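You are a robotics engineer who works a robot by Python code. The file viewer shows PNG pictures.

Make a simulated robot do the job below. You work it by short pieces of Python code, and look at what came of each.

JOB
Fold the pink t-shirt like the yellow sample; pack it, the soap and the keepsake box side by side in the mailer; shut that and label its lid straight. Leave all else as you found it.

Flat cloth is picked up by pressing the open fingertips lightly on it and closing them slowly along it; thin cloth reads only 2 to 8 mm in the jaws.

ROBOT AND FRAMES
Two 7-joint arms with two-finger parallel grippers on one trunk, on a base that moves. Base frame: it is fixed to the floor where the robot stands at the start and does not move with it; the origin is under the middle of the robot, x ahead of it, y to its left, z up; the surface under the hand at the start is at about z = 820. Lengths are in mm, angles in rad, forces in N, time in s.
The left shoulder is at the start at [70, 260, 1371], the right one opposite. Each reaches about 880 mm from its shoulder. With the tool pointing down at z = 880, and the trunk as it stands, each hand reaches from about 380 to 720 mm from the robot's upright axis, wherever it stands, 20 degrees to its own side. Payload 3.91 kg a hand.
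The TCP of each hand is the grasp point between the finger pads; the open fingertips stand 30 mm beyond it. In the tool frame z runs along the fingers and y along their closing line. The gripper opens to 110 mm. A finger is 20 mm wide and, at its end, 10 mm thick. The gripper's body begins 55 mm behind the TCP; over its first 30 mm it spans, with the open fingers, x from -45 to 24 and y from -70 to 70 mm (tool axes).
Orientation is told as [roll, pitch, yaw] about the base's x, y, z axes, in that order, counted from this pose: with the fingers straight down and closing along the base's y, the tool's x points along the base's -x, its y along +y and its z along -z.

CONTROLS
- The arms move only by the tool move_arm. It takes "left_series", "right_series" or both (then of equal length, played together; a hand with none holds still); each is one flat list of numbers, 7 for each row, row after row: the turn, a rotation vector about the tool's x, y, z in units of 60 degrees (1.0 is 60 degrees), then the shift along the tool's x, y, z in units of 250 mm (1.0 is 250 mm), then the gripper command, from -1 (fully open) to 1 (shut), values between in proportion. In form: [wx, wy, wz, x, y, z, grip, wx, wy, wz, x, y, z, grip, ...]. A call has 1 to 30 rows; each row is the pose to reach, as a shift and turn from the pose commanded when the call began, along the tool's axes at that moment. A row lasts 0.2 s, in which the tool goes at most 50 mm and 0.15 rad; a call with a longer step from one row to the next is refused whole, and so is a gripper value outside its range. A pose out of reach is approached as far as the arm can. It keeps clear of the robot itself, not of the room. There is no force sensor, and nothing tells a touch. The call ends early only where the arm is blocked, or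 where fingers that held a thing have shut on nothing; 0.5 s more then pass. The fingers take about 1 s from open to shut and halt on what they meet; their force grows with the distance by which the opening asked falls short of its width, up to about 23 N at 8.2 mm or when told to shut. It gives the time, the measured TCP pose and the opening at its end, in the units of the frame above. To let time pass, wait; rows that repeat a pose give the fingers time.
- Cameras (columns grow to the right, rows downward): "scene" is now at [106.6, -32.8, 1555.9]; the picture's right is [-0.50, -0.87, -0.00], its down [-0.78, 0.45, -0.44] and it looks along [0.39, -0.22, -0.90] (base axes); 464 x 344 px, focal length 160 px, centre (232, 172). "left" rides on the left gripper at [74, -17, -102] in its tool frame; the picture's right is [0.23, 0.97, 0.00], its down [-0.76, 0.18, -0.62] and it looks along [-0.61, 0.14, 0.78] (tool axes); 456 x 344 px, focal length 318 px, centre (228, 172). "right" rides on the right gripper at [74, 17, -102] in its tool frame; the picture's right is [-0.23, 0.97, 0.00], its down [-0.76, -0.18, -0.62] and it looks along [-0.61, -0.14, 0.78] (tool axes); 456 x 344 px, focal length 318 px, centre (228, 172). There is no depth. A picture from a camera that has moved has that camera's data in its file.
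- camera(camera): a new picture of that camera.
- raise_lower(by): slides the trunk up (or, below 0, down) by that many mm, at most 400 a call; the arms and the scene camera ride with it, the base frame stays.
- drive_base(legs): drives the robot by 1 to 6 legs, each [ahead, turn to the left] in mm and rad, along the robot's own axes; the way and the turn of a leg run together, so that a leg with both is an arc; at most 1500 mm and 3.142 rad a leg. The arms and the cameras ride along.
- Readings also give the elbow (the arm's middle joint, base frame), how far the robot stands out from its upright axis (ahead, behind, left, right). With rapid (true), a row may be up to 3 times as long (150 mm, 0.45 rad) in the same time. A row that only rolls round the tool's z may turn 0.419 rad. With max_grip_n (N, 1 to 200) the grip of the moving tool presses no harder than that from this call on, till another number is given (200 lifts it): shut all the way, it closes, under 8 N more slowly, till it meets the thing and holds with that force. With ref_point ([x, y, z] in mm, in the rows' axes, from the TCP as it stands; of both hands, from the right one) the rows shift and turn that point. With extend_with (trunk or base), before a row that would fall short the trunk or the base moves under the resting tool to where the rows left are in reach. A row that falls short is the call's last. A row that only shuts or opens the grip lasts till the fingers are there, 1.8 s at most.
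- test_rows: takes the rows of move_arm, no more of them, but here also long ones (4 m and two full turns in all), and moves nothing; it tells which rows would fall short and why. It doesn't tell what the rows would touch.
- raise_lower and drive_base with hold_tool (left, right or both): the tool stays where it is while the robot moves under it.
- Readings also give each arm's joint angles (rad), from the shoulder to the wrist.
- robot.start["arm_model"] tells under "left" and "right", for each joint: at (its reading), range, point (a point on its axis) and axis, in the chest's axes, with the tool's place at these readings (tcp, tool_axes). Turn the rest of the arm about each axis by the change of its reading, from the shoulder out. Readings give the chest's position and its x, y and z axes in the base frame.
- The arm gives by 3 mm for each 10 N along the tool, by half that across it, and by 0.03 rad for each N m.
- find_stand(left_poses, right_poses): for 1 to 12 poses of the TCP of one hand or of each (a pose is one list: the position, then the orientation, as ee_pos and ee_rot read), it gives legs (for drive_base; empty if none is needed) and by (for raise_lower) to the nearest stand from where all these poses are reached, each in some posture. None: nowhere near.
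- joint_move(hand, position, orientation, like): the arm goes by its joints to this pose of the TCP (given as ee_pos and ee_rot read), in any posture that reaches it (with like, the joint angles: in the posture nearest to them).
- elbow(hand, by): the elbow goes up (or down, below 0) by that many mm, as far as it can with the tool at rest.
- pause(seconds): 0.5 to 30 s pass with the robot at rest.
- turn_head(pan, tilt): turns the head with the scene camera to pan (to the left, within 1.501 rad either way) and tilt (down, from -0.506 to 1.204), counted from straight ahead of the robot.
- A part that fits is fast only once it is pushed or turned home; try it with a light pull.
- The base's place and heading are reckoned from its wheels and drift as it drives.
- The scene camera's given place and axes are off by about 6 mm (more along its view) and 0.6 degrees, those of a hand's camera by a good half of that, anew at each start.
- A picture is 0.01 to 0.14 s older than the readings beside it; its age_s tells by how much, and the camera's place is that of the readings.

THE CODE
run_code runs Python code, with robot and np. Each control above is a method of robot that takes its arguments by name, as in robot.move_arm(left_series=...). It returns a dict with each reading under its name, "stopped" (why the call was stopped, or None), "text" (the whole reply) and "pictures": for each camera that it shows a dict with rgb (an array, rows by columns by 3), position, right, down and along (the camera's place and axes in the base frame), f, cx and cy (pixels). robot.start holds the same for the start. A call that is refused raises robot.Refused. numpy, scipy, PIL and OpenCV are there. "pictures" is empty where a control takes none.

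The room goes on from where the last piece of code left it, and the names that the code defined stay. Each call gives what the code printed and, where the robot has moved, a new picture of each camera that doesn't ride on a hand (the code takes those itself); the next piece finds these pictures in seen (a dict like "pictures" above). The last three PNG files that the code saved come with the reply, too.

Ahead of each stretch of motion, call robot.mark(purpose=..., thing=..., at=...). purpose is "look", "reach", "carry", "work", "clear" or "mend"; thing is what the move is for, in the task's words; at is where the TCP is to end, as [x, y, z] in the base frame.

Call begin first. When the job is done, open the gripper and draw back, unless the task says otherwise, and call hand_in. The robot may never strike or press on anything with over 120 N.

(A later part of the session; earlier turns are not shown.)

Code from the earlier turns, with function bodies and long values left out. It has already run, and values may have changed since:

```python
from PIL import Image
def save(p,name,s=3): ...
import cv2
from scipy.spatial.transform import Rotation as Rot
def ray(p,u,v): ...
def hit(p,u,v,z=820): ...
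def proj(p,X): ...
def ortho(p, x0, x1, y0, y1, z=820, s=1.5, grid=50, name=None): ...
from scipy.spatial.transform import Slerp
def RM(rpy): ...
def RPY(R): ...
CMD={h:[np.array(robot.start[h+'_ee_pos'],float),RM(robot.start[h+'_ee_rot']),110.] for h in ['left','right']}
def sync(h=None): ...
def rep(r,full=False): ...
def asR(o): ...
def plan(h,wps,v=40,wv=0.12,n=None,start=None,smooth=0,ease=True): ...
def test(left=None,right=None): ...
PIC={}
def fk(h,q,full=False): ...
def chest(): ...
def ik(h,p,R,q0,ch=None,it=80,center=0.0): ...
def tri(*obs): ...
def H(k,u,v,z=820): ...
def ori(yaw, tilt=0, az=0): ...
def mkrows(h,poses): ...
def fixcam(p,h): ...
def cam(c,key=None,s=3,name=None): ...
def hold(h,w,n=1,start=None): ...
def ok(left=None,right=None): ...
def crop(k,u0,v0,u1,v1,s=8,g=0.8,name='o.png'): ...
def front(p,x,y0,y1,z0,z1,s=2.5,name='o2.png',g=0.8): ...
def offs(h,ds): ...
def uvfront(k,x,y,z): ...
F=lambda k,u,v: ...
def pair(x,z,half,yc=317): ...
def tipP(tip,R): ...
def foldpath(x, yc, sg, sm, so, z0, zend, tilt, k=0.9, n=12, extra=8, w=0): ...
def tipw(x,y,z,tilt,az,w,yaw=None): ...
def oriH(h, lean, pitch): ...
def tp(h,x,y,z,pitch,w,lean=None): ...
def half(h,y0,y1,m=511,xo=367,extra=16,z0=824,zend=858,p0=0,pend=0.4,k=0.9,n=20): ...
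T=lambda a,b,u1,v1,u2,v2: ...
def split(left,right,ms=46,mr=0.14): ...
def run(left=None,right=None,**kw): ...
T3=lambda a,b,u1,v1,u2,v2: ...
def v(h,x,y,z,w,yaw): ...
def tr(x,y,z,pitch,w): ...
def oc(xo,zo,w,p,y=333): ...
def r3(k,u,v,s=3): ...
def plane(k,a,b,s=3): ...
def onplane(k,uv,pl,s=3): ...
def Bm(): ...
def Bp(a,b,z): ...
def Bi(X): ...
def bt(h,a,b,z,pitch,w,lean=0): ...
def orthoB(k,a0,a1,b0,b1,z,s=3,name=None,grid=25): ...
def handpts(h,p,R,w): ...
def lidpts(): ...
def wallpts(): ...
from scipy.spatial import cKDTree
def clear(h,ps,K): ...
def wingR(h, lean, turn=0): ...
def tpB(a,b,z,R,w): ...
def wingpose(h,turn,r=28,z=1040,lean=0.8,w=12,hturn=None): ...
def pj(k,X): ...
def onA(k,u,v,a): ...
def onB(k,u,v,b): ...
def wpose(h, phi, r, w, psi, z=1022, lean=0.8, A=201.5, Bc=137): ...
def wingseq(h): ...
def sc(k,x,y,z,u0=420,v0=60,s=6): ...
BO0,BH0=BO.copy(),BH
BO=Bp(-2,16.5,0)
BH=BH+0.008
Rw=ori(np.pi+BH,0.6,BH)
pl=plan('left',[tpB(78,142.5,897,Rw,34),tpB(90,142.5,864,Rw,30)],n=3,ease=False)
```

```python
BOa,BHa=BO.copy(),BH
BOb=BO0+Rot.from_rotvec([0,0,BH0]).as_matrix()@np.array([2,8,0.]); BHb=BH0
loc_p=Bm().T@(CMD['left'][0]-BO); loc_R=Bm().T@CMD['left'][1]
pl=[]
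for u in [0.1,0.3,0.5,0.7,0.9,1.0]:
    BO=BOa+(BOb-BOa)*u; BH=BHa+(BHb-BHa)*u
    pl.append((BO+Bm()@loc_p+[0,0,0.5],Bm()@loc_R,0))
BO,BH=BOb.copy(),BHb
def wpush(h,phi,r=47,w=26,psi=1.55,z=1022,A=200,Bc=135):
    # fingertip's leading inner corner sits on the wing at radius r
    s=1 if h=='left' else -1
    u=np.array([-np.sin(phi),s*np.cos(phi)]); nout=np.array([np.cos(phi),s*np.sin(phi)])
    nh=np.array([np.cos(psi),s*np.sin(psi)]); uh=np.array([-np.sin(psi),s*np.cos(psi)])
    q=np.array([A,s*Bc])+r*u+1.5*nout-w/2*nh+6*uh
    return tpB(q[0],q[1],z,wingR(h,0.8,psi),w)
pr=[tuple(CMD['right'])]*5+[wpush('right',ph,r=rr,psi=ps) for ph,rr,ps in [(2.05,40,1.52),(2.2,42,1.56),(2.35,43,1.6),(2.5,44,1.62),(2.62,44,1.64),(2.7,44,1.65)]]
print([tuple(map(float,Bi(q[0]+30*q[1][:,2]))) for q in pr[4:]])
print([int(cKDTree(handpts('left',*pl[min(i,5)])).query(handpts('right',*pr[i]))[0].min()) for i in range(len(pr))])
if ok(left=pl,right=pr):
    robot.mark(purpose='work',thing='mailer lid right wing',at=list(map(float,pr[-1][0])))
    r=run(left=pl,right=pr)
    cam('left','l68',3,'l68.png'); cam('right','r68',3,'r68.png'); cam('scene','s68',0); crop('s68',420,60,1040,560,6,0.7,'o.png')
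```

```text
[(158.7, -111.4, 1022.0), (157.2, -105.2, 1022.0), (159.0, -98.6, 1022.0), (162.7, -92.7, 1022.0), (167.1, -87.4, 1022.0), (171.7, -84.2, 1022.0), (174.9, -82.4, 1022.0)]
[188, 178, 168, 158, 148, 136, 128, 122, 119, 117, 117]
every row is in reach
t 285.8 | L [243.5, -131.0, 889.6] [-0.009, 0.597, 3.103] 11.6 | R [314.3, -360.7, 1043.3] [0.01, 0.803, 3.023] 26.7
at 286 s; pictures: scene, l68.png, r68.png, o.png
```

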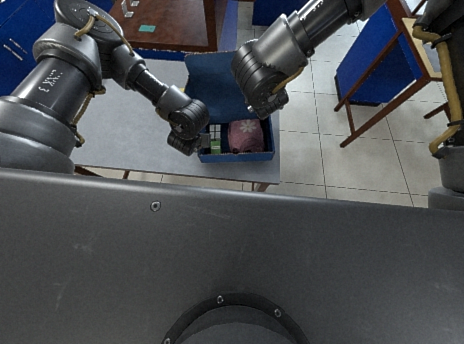

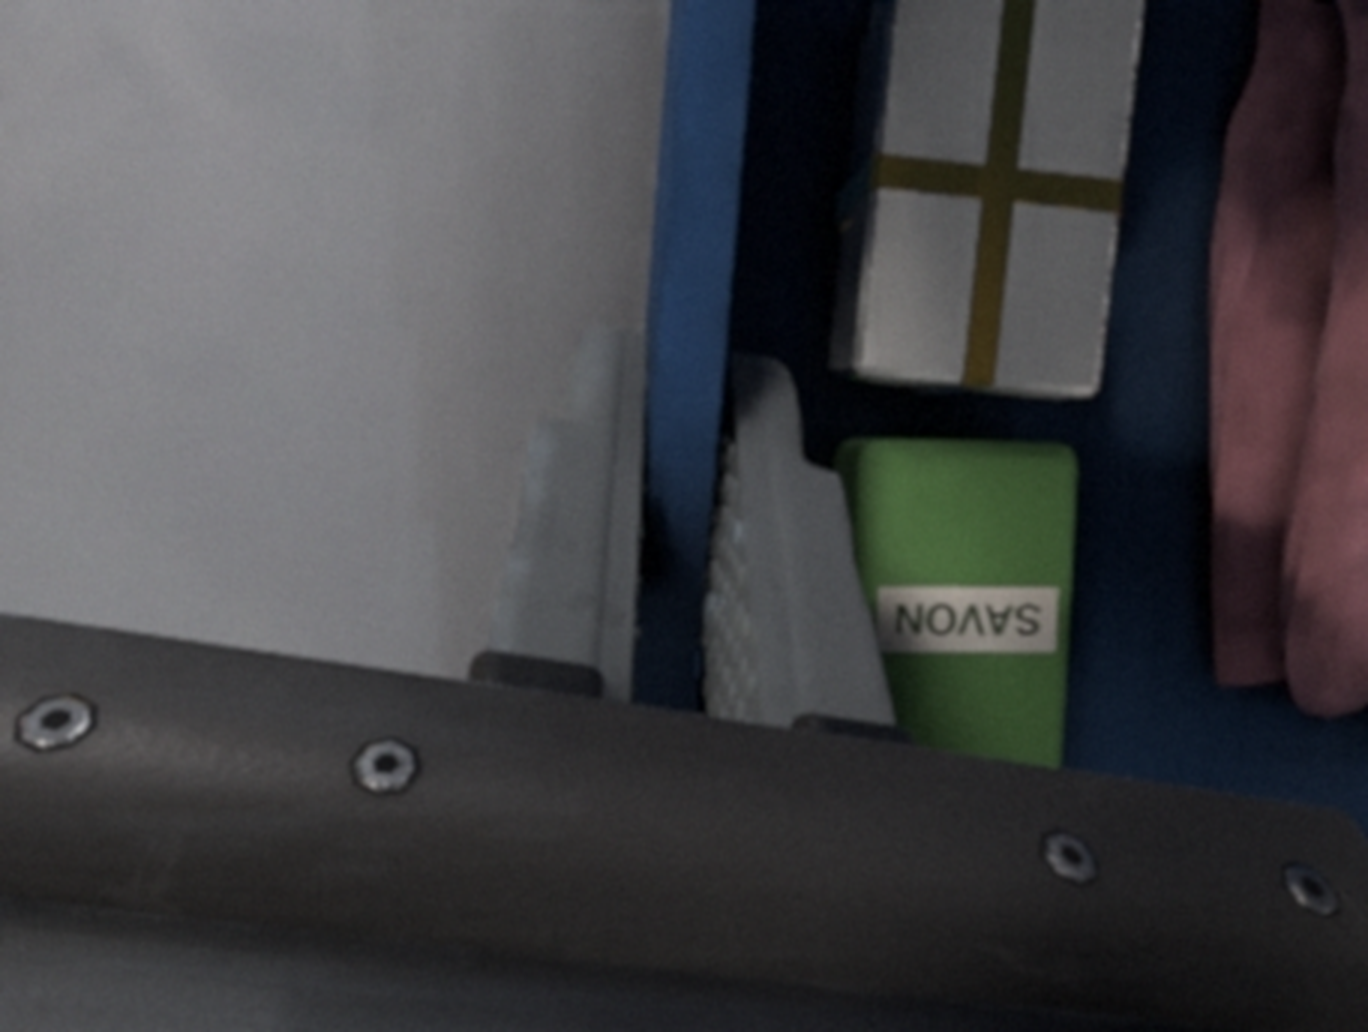

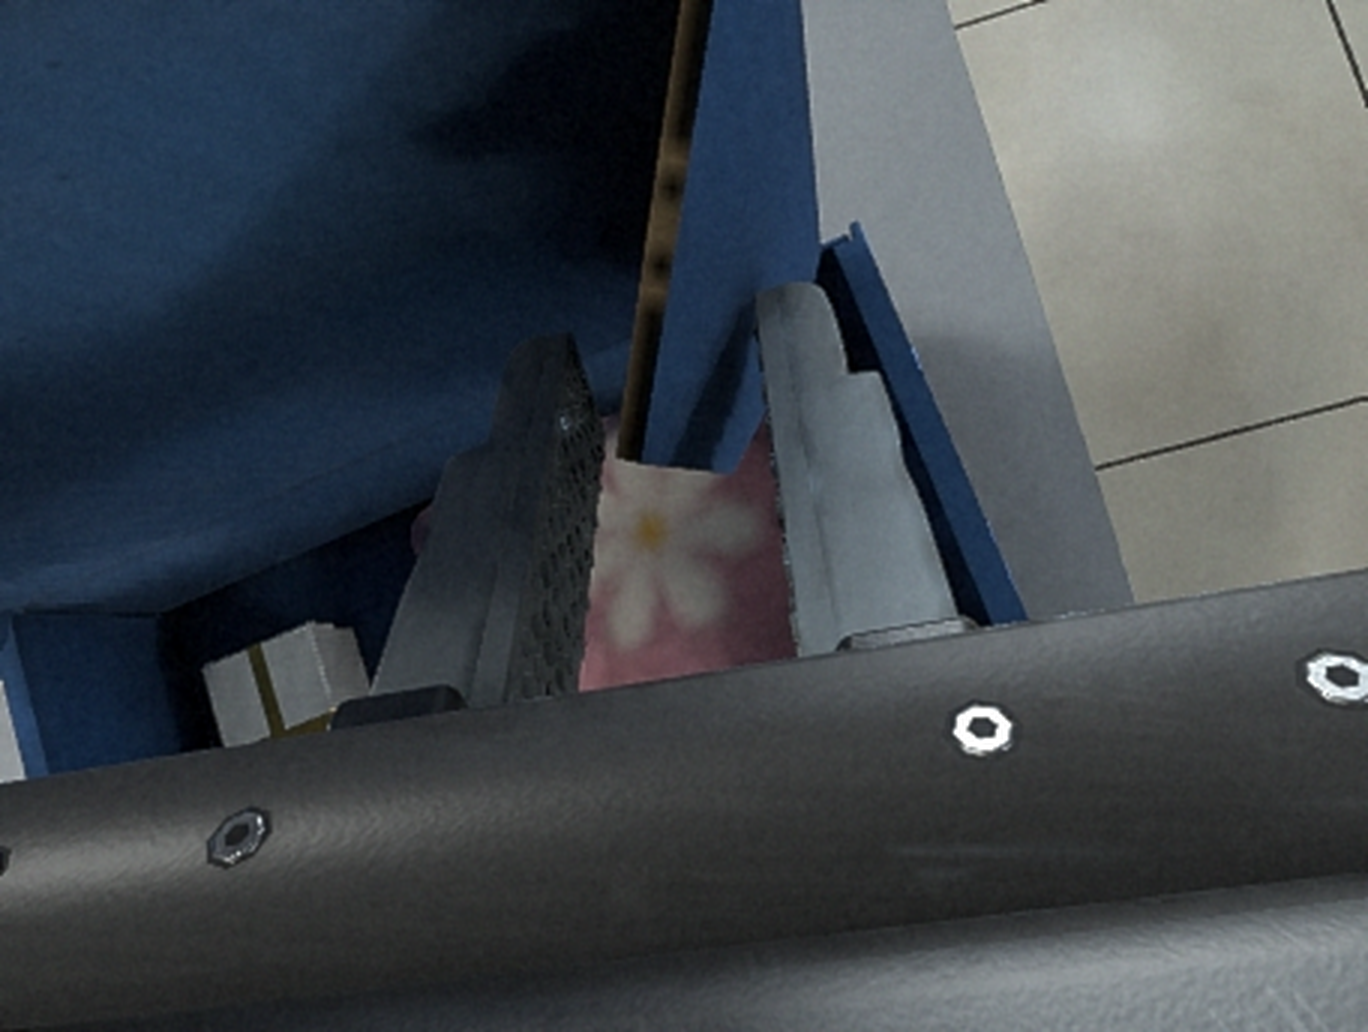

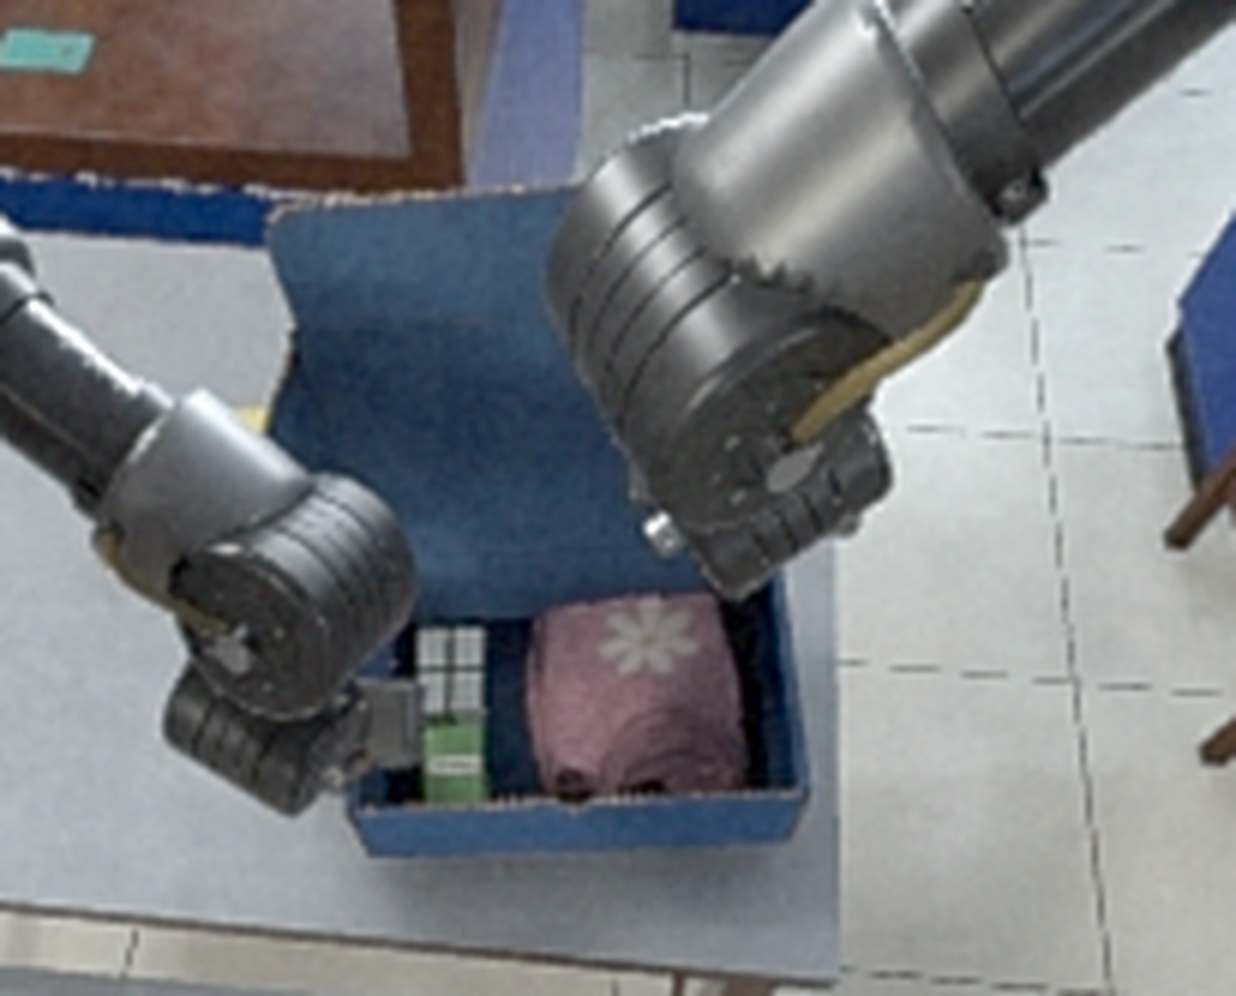

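```python
print([tuple(map(float,Bi(sc('s68',*p)))) for p in [(352,808,890),(808,793,890),(368,855,821),(787,840,821)]])
print('R back right top',Bi(H('r68',857,225,890)),'wall',Bi(H('r68',1025,620,890)),'left back',Bi(H('r68',12,615,890)),'left floor',Bi(H('r68',165,612,824)))
print('L wall',Bi(H('l68',752,0,890)),Bi(H('l68',700,700,890)))
X,e=tri(('r68',650,530),('s68',420+650/2,60+638/2)); print('flower',Bi(X),e)
print('wing tip',Bi(H('r68',625,458,1066)),'bend',Bi(H('r68',735,473,980)),'top edge',Bi(H('r68',692,0,1086)))
print('lid top',Bi(sc('s68',285,207,1160)),Bi(sc('s68',575,186,1160)),'crease',Bi(sc('s68',295,335,1095)))
```

```text
[(6.8, 142.8, 890.0), (48.2, -157.1, 890.0), (4.3, 144.4, 821.0), (47.0, -158.8, 821.0)]
R back right top [ 242.5 -133.4  890. ] wall [ 119.6 -147.1  890. ] left back [197.8 158.5 890. ] left floor [198.9 153.7 824. ]
L wall [140.6 149.5 890. ] [ 48.3 137.5 890. ]
flower [173.8 -47.3 873.6] [2.2, 2.2]
wing tip [ 152.2  -80.1 1066. ] bend [163.5 -85.8 980. ] top edge [ 186.   -99.1 1086. ]
lid top [ 177.9  151.1 1160. ] [ 206.1   18.9 1160. ] crease [ 178.  163. 1095.]
at 286 s; pictures: none, as the robot has not moved
```

```python
tg=tpB(172,-137,1024,wingR('right',0.8,1.57),13)
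pr=plan('right',[tpB(170,-110,1023,wingR('right',0.8,1.6),24),tg],n=8)
if ok(right=pr):
    robot.mark(purpose='mend',thing='mailer',at=list(map(float,tg[0])))
    r=run(right=pr)
    cam('left','l69',3,'l69.png'); cam('right','r69',3,'r69.png'); cam('scene','s69',0); crop('s69',420,60,1040,560,6,0.7,'o.png')
```

```text
every row is in reach
t 288.5 | L [243.7, -132.4, 889.6] [-0.002, 0.602, 3.101] 9.4 | R [309.0, -415.8, 1045.0] [0.005, 0.799, 3.103] 12.0
at 289 s; pictures: scene, l69.png, r69.png, o.png
```

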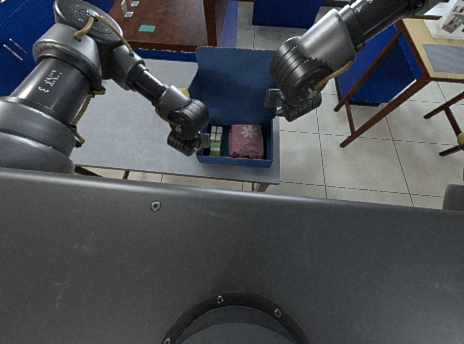

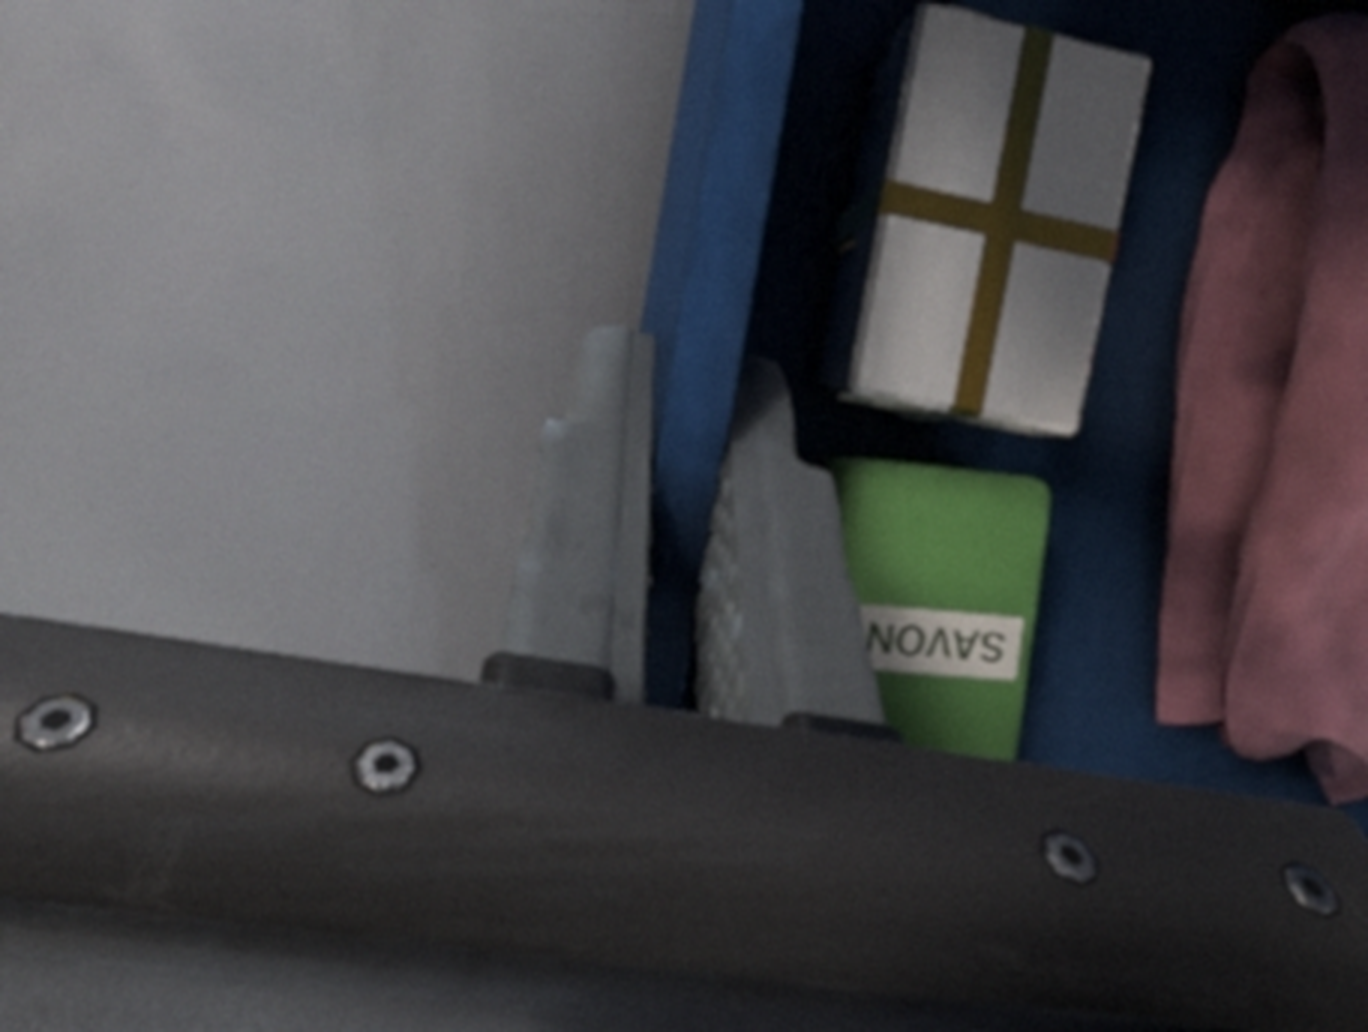

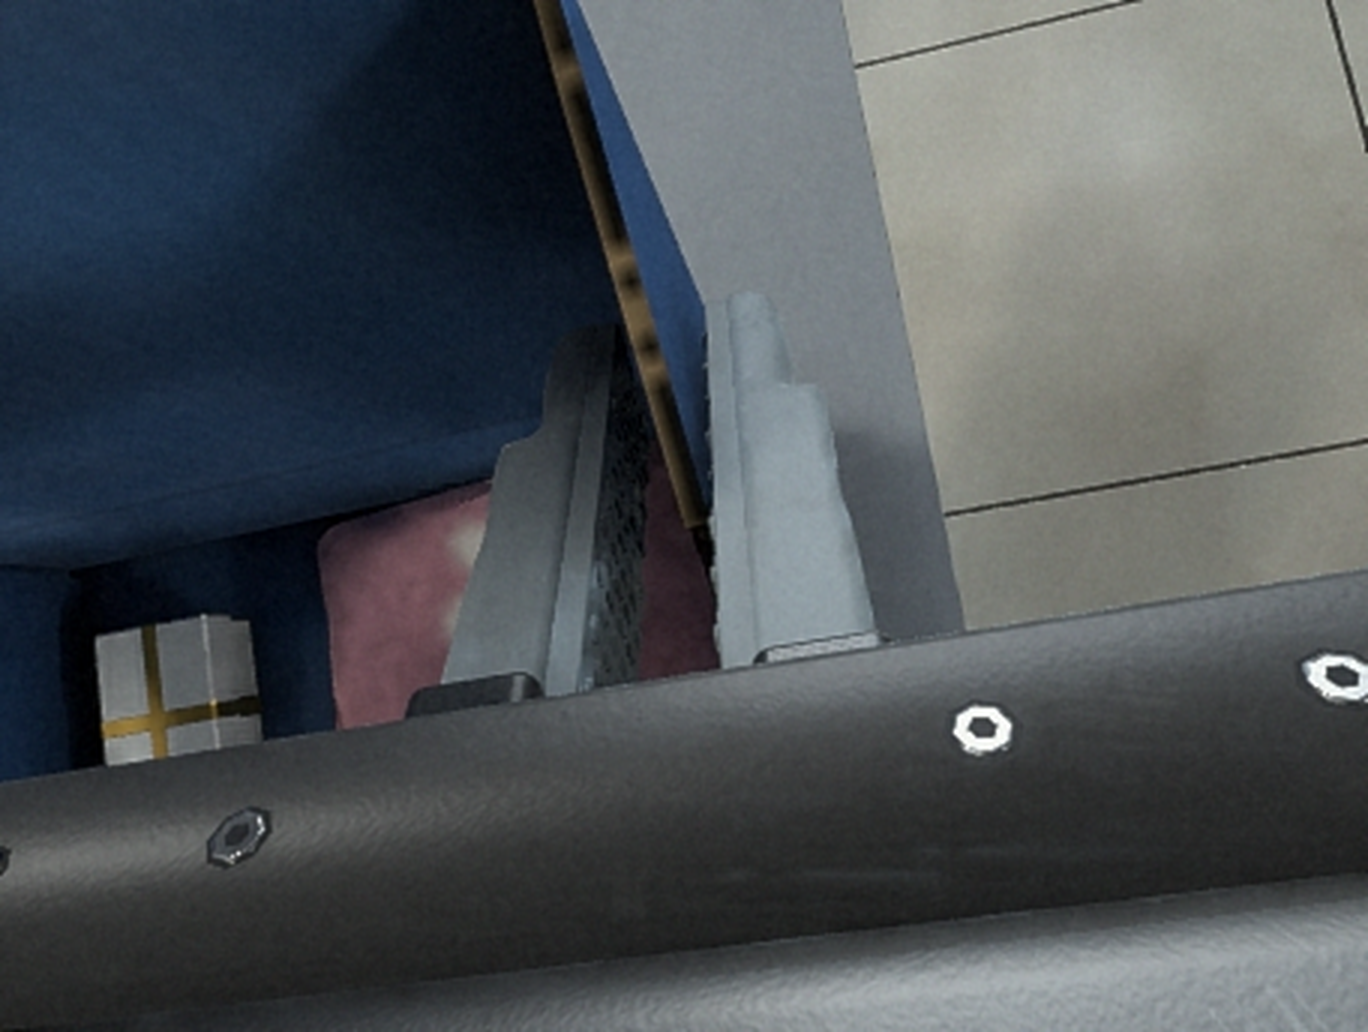

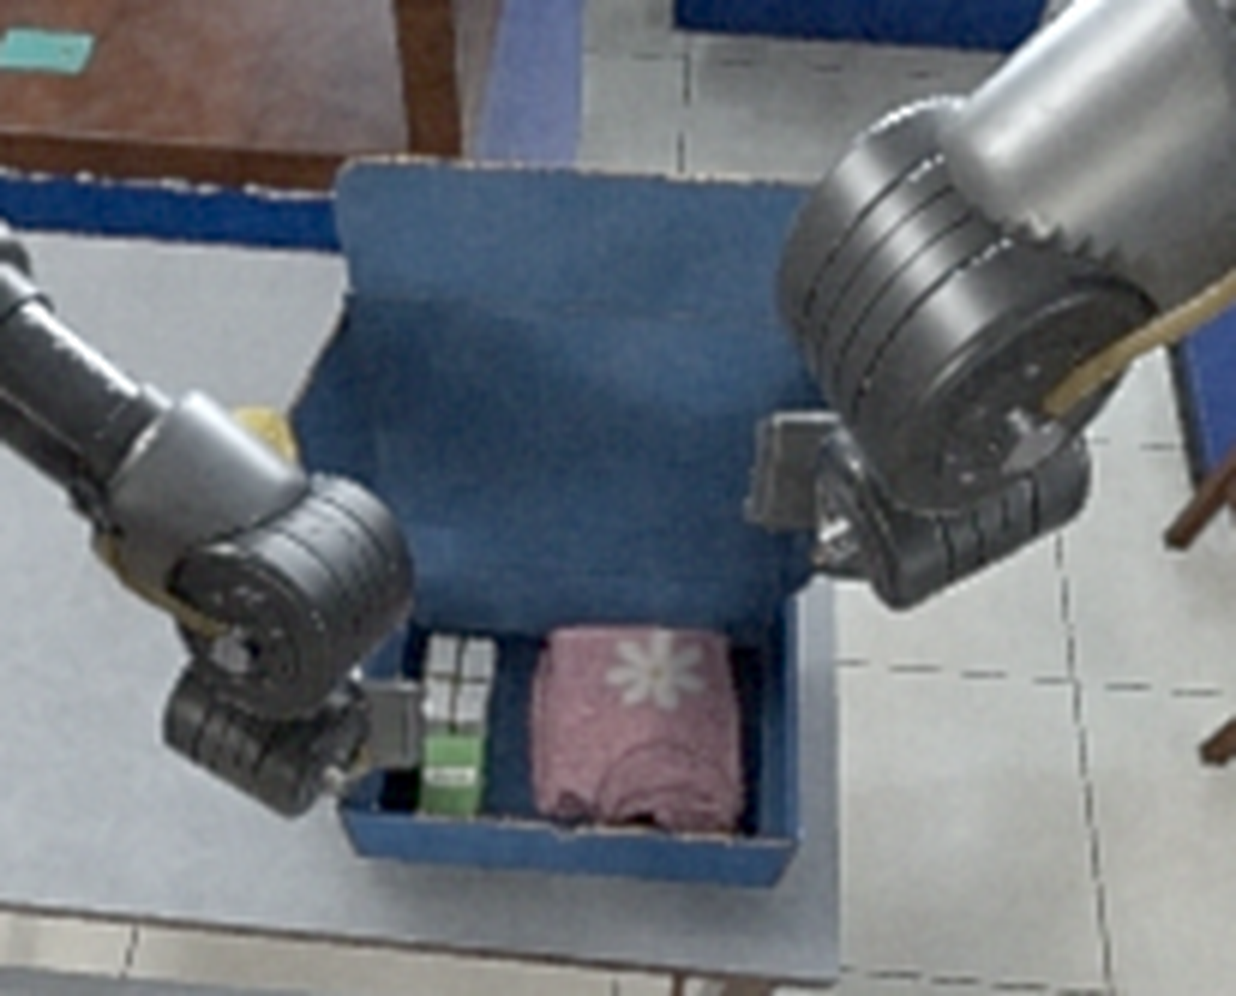

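```python
print([tuple(map(float,Bi(sc('s69',*p)))) for p in [(338,810,890),(798,843,890),(355,855,821),(777,886,821)]])
print('L wall',Bi(H('l69',803,0,890)),Bi(H('l69',698,690,890)))
print('R back floor',Bi(H('r69',75,572,824)),Bi(H('r69',480,478,824)))
print('wing tip',Bi(H('r69',693,525,1066)),'top edge',Bi(H('r69',548,0,1087)))
print('lid top',Bi(sc('s69',355,160,1162)),Bi(sc('s69',800,183,1162)),'crease',Bi(sc('s69',346,296,1095)),'left tip',Bi(sc('s69',291,412,1068)))
print('ref s63 root',Bi(H('s63',603,208,1095)),Bi(H('s63',861,232,1095)))
# wing profile from the earlier flat state
sv=(BO.copy(),BH); BO,BH=BO0.copy(),BH0
p=PIC['s63']; zz=np.arange(1180,860,-1/3); bb=np.arange(230,-230,-1/3); Bb,Zz=np.meshgrid(bb,zz)
Pn=np.stack([np.full_like(Bb,206),Bb,Zz],-1)@Bm().T+BO; uv=proj(p,Pn).astype(np.float32)
im=np.ascontiguousarray(cv2.remap(p['rgb'],uv[...,0],uv[...,1],cv2.INTER_CUBIC))
for z in range(890,1180,25): cv2.line(im,(0,(1180-z)*3),(60,(1180-z)*3),(255,255,0),1); cv2.putText(im,str(z),(2,(1180-z)*3-2),0,0.4,(255,255,0),1)
for b in (-200,-137,0,137,200): cv2.line(im,((230-b)*3,0),((230-b)*3,960),(255,255,0),1)
Image.fromarray(im).save('o.png'); BO,BH=sv
```

```text
[(4.5, 151.6, 890.0), (10.7, -151.0, 890.0), (3.4, 153.6, 821.0), (9.6, -152.3, 821.0)]
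L wall [142.8 141.2 890. ] [ 49.9 137.  890. ]
R back floor [198.2 142.4 824. ] [204.7 -31.4 824. ]
wing tip [ 141.1 -141.4 1066. ] top edge [ 188.6 -138.8 1087. ]
lid top [ 211.2  123.5 1162. ] [ 215.6  -85.9 1162. ] crease [ 209.9  141.3 1095. ] left tip [ 153.9  167.  1068. ]
ref s63 root [ 211.   130.6 1095. ] [ 202.5 -144.7 1095. ]
at 289 s; pictures: o.png
```

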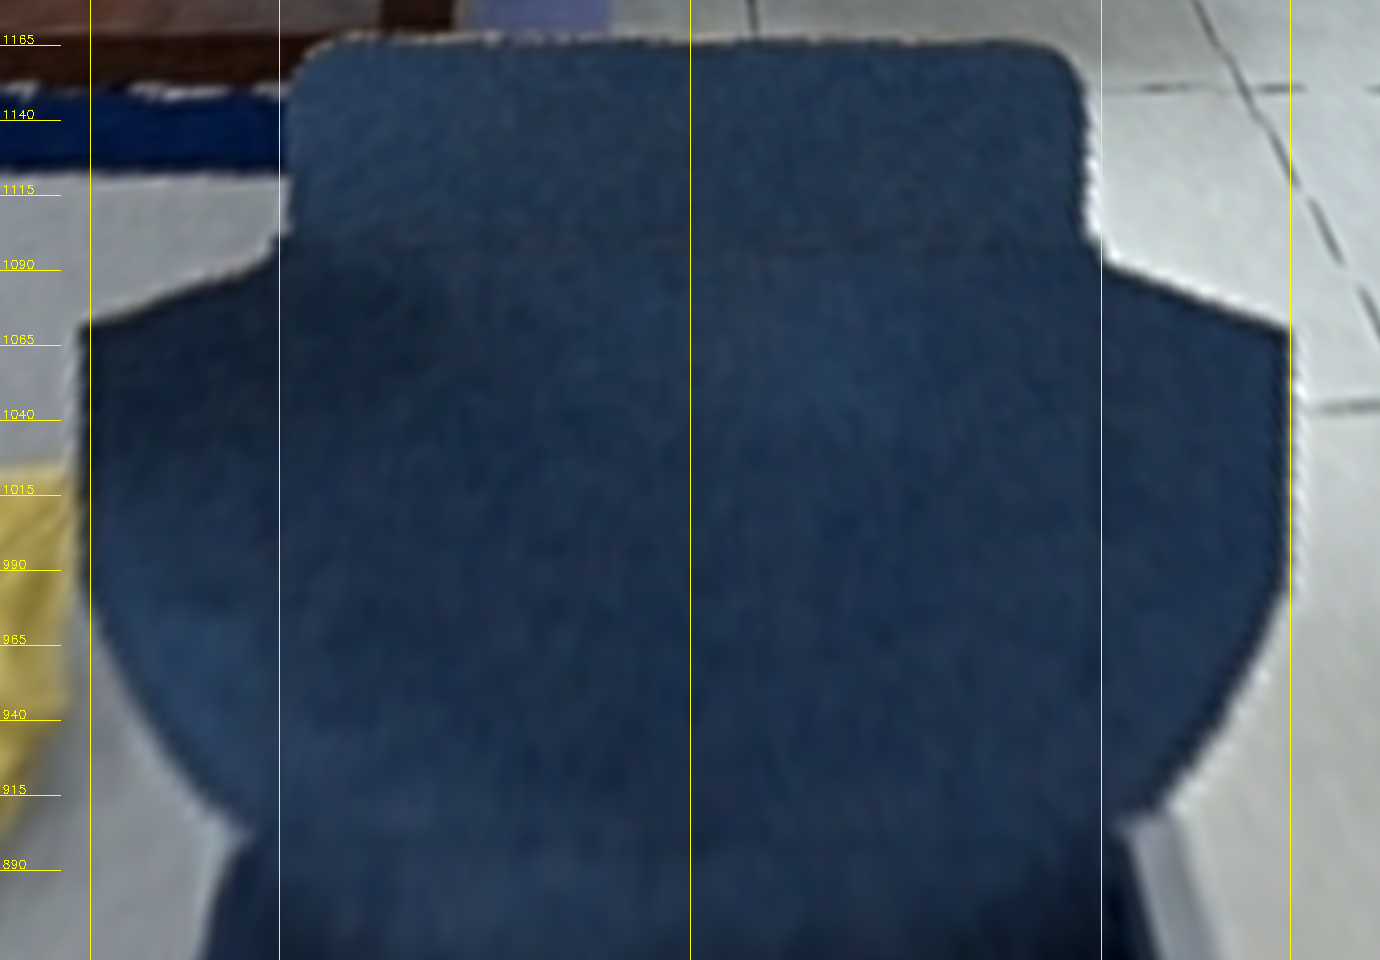

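```python
piv=Bp(96,142.5,0); BH=BH+0.04; BO=piv-Bm()@np.array([96,142.5,0.])
print(BO,BH)
HA,HZ=202.0,890.0
def lidR(th): return Rot.from_rotvec([0,-(np.pi/2-th),0]).as_matrix()   # turns the upright lid frame to opening th (box axes)
def lidP(s,d,b,th): return Bp(HA,0,HZ)+Bm()@lidR(th)@np.array([-d,b,s],float)
def lidO(R,th): return Bm()@lidR(th)@Bm().T@R
def lidcloud(th,pl_=1.57,pr_=1.57,pf=0,step=4):
    P=[[0,b,s] for b in np.arange(-136,137,step) for s in np.arange(0,204,step)]
    P+=[[-r*np.sin(pf),b,203+r*np.cos(pf)] for b in np.arange(-131,132,step) for r in np.arange(0,66,step)]
    for sg,ph in ((1,pl_),(-1,pr_)):
        if ph is None: continue
        for s in np.arange(0,200,step):
            dm=np.interp(s,[0,22,50,90,178,200],[0,27,45,63,63,0])
            P+=[[-r*np.sin(ph),sg*(137+r*np.cos(ph)),s] for r in np.arange(0,dm,step)]
    return np.array(P,float)@(Bm()@lidR(th)).T+Bp(HA,0,HZ)
def flatL(th,out=0,s=150,turn=0.1,lean=0.8,w=26,d=22):
    R=lidO(wingR('left',lean,turn),th); c=lidP(s,d,138.5-d*np.sin(turn)+out,th)
    return (c-R@np.array([10,0,30.]),R,w)
Rw=CMD['left'][1]
tipL=Bi(CMD['left'][0]+30*Rw[:,2]); print(tipL)
pre=flatL(np.pi/2,out=38)
pl=plan('left',[tpB(tipL[0]-12,tipL[1],905,Rw,30),tpB(115,200,975,ori(BH+2.35,0.7,BH-0.8),28),pre],v=40,wv=0.135,smooth=0.8,start=(CMD['left'][0],Rw,30))
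K=cKDTree(lidcloud(np.pi/2,1.13,None)); KW=cKDTree(wallpts())
print(len(pl),clear('left',pl,K),clear('left',pl,KW))
low=[flatL(t) for t in np.linspace(np.pi/2,0.42,9)]
print(clear('left',low,KW))
print(ok(left=pl[::2]+low))
print('right tips',Bi(CMD['right'][0]+30*CMD['right'][1][:,2]))
```

```text
[ 170.24791069 -276.55522662    0.        ] -0.0020000000000000018
[ 90.  142.7 864.5]
13 [56, 59, 58, 53, 45, 41, 41, 35, 25, 16, 11, 10, 12] [6, 13, 27, 38, 51, 66, 81, 93, 103, 113, 124, 134, 140]
[135, 127, 116, 103, 88, 71, 53, 33, 13]
left hand would fall short: row 14, 15, 16 (row 14: joint 7 at its end (1 is at the shoulder); short by 8.0 mm and 0.052 rad; another posture of the arm reaches the last pose; with extend_with the robot looks for a place from which the rows are in reach)
False
right tips [ 160.8 -139.8 1024. ]
at 289 s; pictures: scene
```

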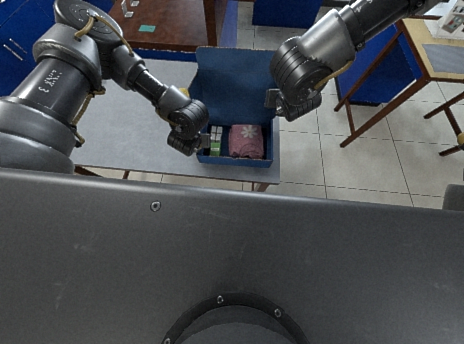

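```python
def flatR(h,turn,lean,off):
    sg=1 if h=='left' else -1
    Rz=Bm()@Rot.from_rotvec([0,0,sg*turn]).as_matrix()@Bm().T
    return Rz@lidO(wingR(h,lean,0),np.pi/2+off)
def flatL(th,out=0,s=148,turn=0.1,lean=0.8,w=30,d=22,off=0.45):
    R=lidO(flatR('left',turn,lean,off),th); c=lidP(s,d,138.5-d*np.sin(turn)+out,th)
    return (c-R@np.array([10,0,30.]),R,w)
pre=flatL(np.pi/2,out=42)
pl=plan('left',[tpB(tipL[0]-14,tipL[1],905,Rw,30),tpB(100,212,970,ori(BH+2.35,0.65,BH-0.8),30),tpB(150,215,1030,lidO(wingR('left',0.8,0.35),np.pi/2+0.25),30),pre],v=40,wv=0.135,smooth=0.9,start=(CMD['left'][0],Rw,30))
print(len(pl),clear('left',pl,K),clear('left',pl,KW))
low=[flatL(t) for t in np.linspace(np.pi/2,0.42,9)]
print(clear('left',low,KW))
print(ok(left=pl[::2]+low))
# right: pivot on the outer finger's leading pad corner
Rr0=wingR('right',0.8,np.pi/2)
sgn=np.sign((Bm().T@Rr0[:,1])[1]); print('tool y . b',sgn)
def rightP(th,u,w,d=44,s=148,bb=-132.5):
    Ra=wingR('right',0.8,np.pi/2); Rb=flatR('right',0.14,0.8,0.45)
    R=lidO(Slerp([0,1],Rot.from_matrix([Ra,Rb]))(u).as_matrix(),th)
    c=lidP(s,d,bb,th)
    return (c-R@np.array([10,-sgn*w/2,30.]),R,w)
lowR=[rightP(t,u,w) for t,u,w in zip(np.linspace(np.pi/2,0.42,13),np.clip(np.linspace(0,1.6,13),0,1),[32,32,32,32,32,32,32,25,12,0,0,0,0])]
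print(clear('right',lowR,KW)); print(ok(right=lowR))
```

```text
14 [57, 60, 61, 62, 57, 56, 58, 55, 48, 42, 37, 28, 18, 16] [6, 12, 25, 36, 49, 65, 81, 98, 116, 134, 144, 141, 134, 131]
[124, 121, 117, 109, 94, 75, 55, 34, 12]
every row is in reach
True
tool y . b -1.0
[133, 127, 120, 112, 104, 92, 78, 64, 54, 44, 30, 16, 5]
every row is in reach
True
at 289 s; pictures: scene
```

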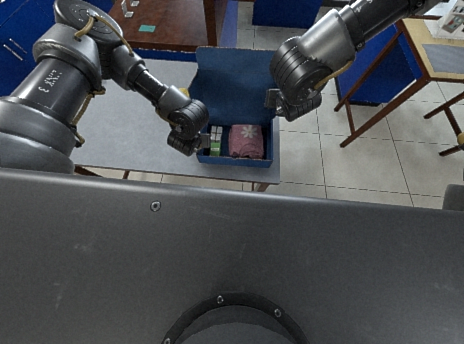

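```python
tg=tpB(176,-137.5,1026,wingR('right',0.8,1.57),6)
robot.mark(purpose='work',thing='mailer lid right wing',at=list(map(float,tg[0])))
r=run(right=plan('right',[tg],n=2,ease=False))
robot.mark(purpose='reach',thing='mailer lid left wing',at=list(map(float,flatL(np.pi/2)[0])))
r=run(left=hold('left',30))
r=run(left=pl)
cam('left','l70',3,'l70.png'); cam('right','r70',3,'r70.png'); cam('scene','s70',0); crop('s70',420,60,1040,560,6,0.7,'o.png')
```

```text
t 289.7 | L [243.9, -132.2, 889.6] [-0.003, 0.602, 3.105] 9.4 | R [324.3, -414.7, 1047.1] [0.005, 0.799, 3.14] 6.3
t 290.5 | L [243.0, -132.3, 890.5] [-0.004, 0.602, 3.094] 30.4 | R [324.4, -414.7, 1047.0] [0.005, 0.799, 3.142] 6.1
t 293.7 | L [354.1, -69.4, 1050.9] [0.609, 0.702, 2.093] 30.4 | R [324.6, -414.7, 1047.0] [0.003, 0.799, -3.141] 6.5
at 294 s; pictures: scene, l70.png, r70.png, o.png
```

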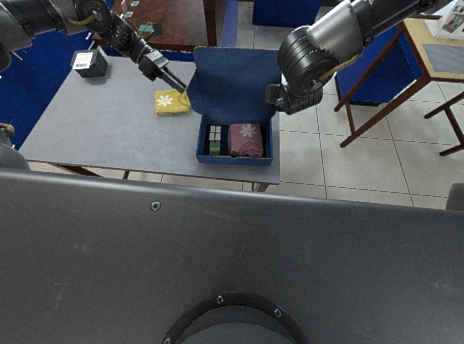

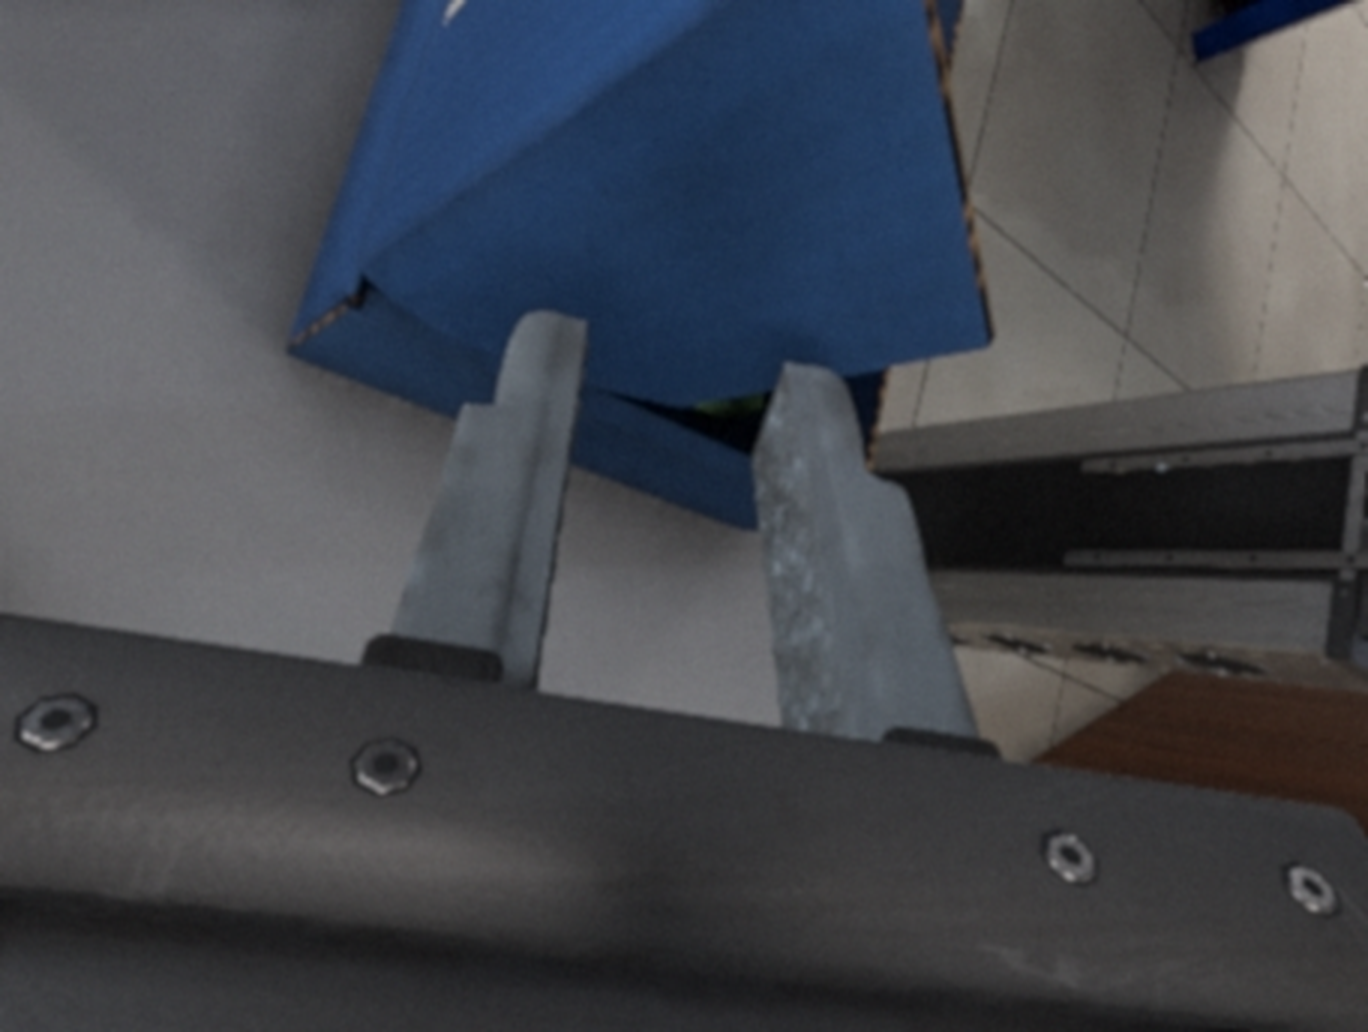

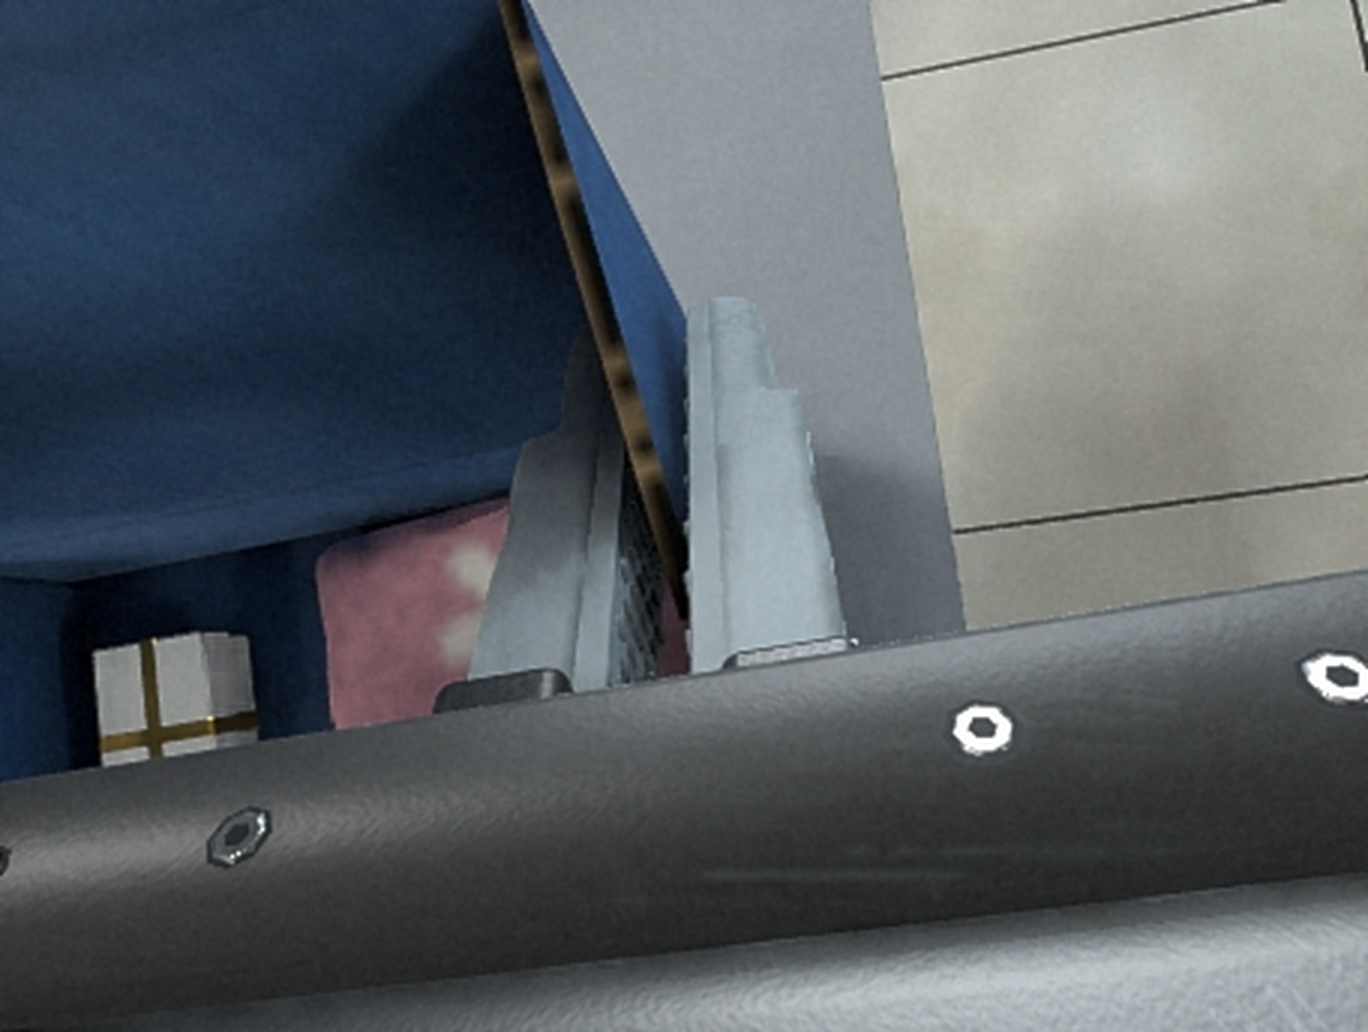

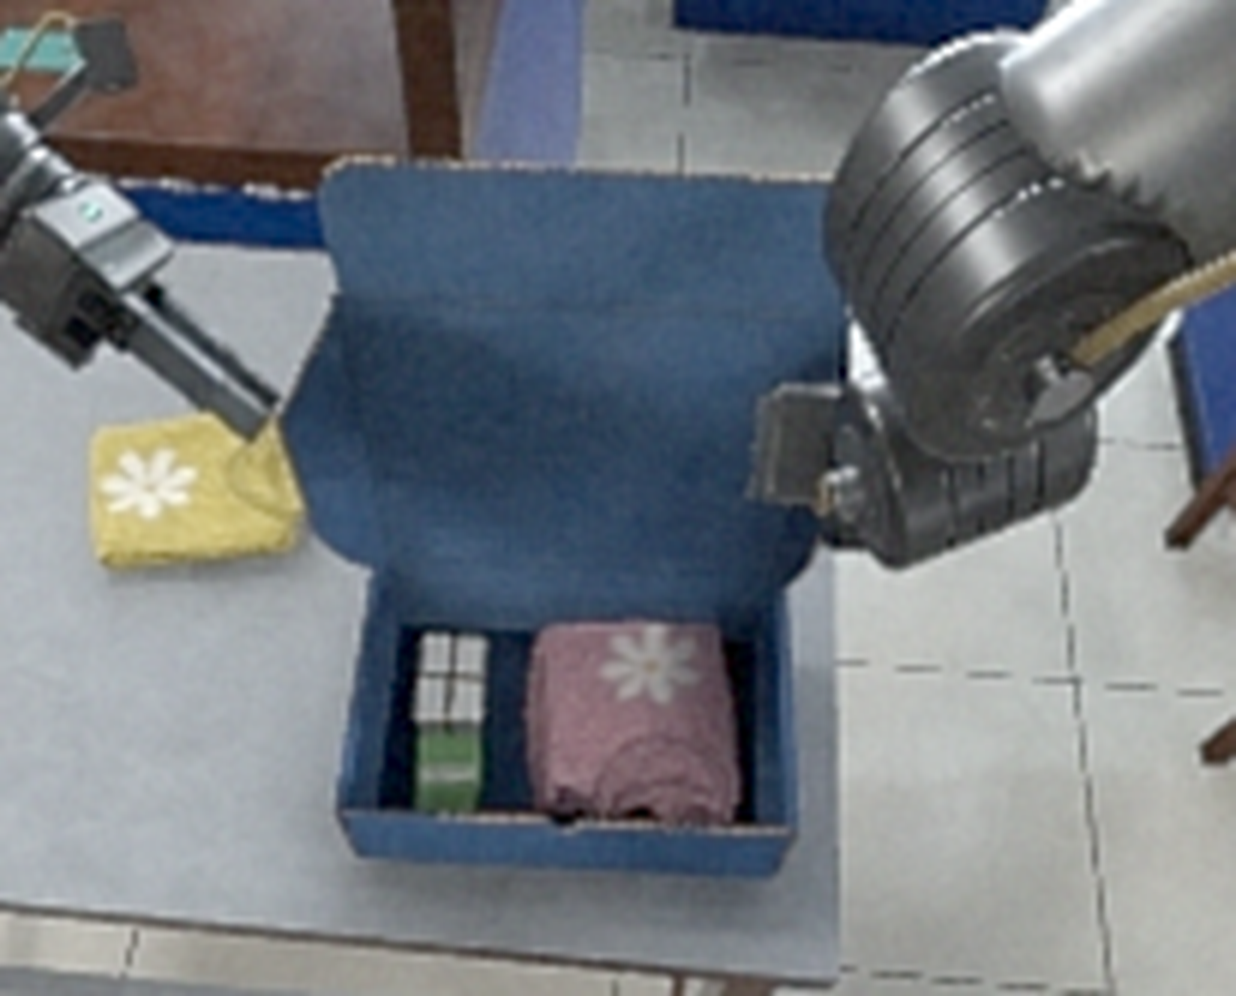

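```python
print([tuple(map(float,Bi(sc('s70',*p)))) for p in [(338,810,890),(798,831,890),(355,855,821),(777,876,821)]])
print('bottom back',Bi(H('l70',290,350,821)),'bottom',Bi(H('l70',755,530,821)),'top back',Bi(H('l70',358,303,890)),'top front',Bi(H('l70',870,470,890)),'hinge',Bi(H('l70',365,272,893)))
print('wing tip',Bi(H('l70',990,342,1066)),tri(('l70',990,342),('s70',420+279/2,60+414/2)))
for b in (136,139,142,145): print(b,onB('l70',715,0,b),onB('l70',540,150,b))
print('R back floor',Bi(H('r70',75,583,824)),Bi(H('r70',500,495,824)),'wing',Bi(H('r70',512,0,1087)),Bi(H('r70',680,590,1067)))
print(Bi(PIC['l70']['position']))
```

```text
[(4.9, 155.1, 890.0), (7.8, -147.7, 890.0), (4.0, 157.1, 821.0), (5.8, -148.8, 821.0)]
bottom back [201.6 149.9 821. ] bottom [ -6.5 147.6 821. ] top back [199.5 147.5 890. ] top front [ -2.3 125.1 890. ] hinge [201.  139.4 893. ]
wing tip [ 146.7  169.5 1066. ] (array([ 321.5, -106. , 1069.3]), [1.0, 1.0])
136 [ 198.4  136.  1049.8] [196.4 136.  989.9]
139 [ 200.1  139.  1053.1] [198.1 139.  995.1]
142 [ 201.7  142.  1056.4] [ 199.8  142.  1000.2]
145 [ 203.4  145.  1059.7] [ 201.5  145.  1005.4]
R back floor [198.5 144.2 824. ] [201.5 -38.2 824. ] wing [ 195.4 -135.7 1087. ] [ 138.9 -139.5 1067. ]
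[ 252.4  233.9 1157.4]
at 294 s; pictures: none, as the robot has not moved
```

```python
BO=Bp(0,2.0,0); BH=BH+0.006
al=plan('left',[flatL(np.pi/2)],n=4)
robot.mark(purpose='work',thing='mailer lid',at=list(map(float,flatL(0.45)[0])))
st=rightP(np.pi/2,0,30,d=43,bb=-137)
ar=[tuple(CMD['right'])]*4+plan('right',[st],n=2,ease=False)
n=11
ths=np.pi/2-(np.pi/2-1.0)*np.linspace(0,1,n+1)[1:]**1.5
us=np.linspace(0,1,n+1)[1:]
ws=[30,30,30,30,30,30,30,26,20,14,13]
bbs=np.interp(us,[0,0.4,1],[-137,-133,-132.5])
L=al+[al[-1]]*2+[flatL(t) for t in ths]
Rr=ar+[rightP(t,u,w,d=43,bb=b_) for t,u,w,b_ in zip(ths,us,ws,bbs)]
if ok(left=L,right=Rr):
    r=run(left=L,right=Rr)
    cam('left','l71',3,'l71.png'); cam('right','r71',3,'r71.png'); cam('scene','s71',0); crop('s71',420,60,1040,560,6,0.7,'o.png')
```

```text
every row is in reach
t 297.7 | L [266.4, -107.1, 1015.5] [-0.173, 0.839, 1.539] 30.2 | R [246.4, -439.4, 1012.3] [0.25, 0.894, -1.531] 25.8
at 298 s; pictures: scene, l71.png, r71.png, o.png
```

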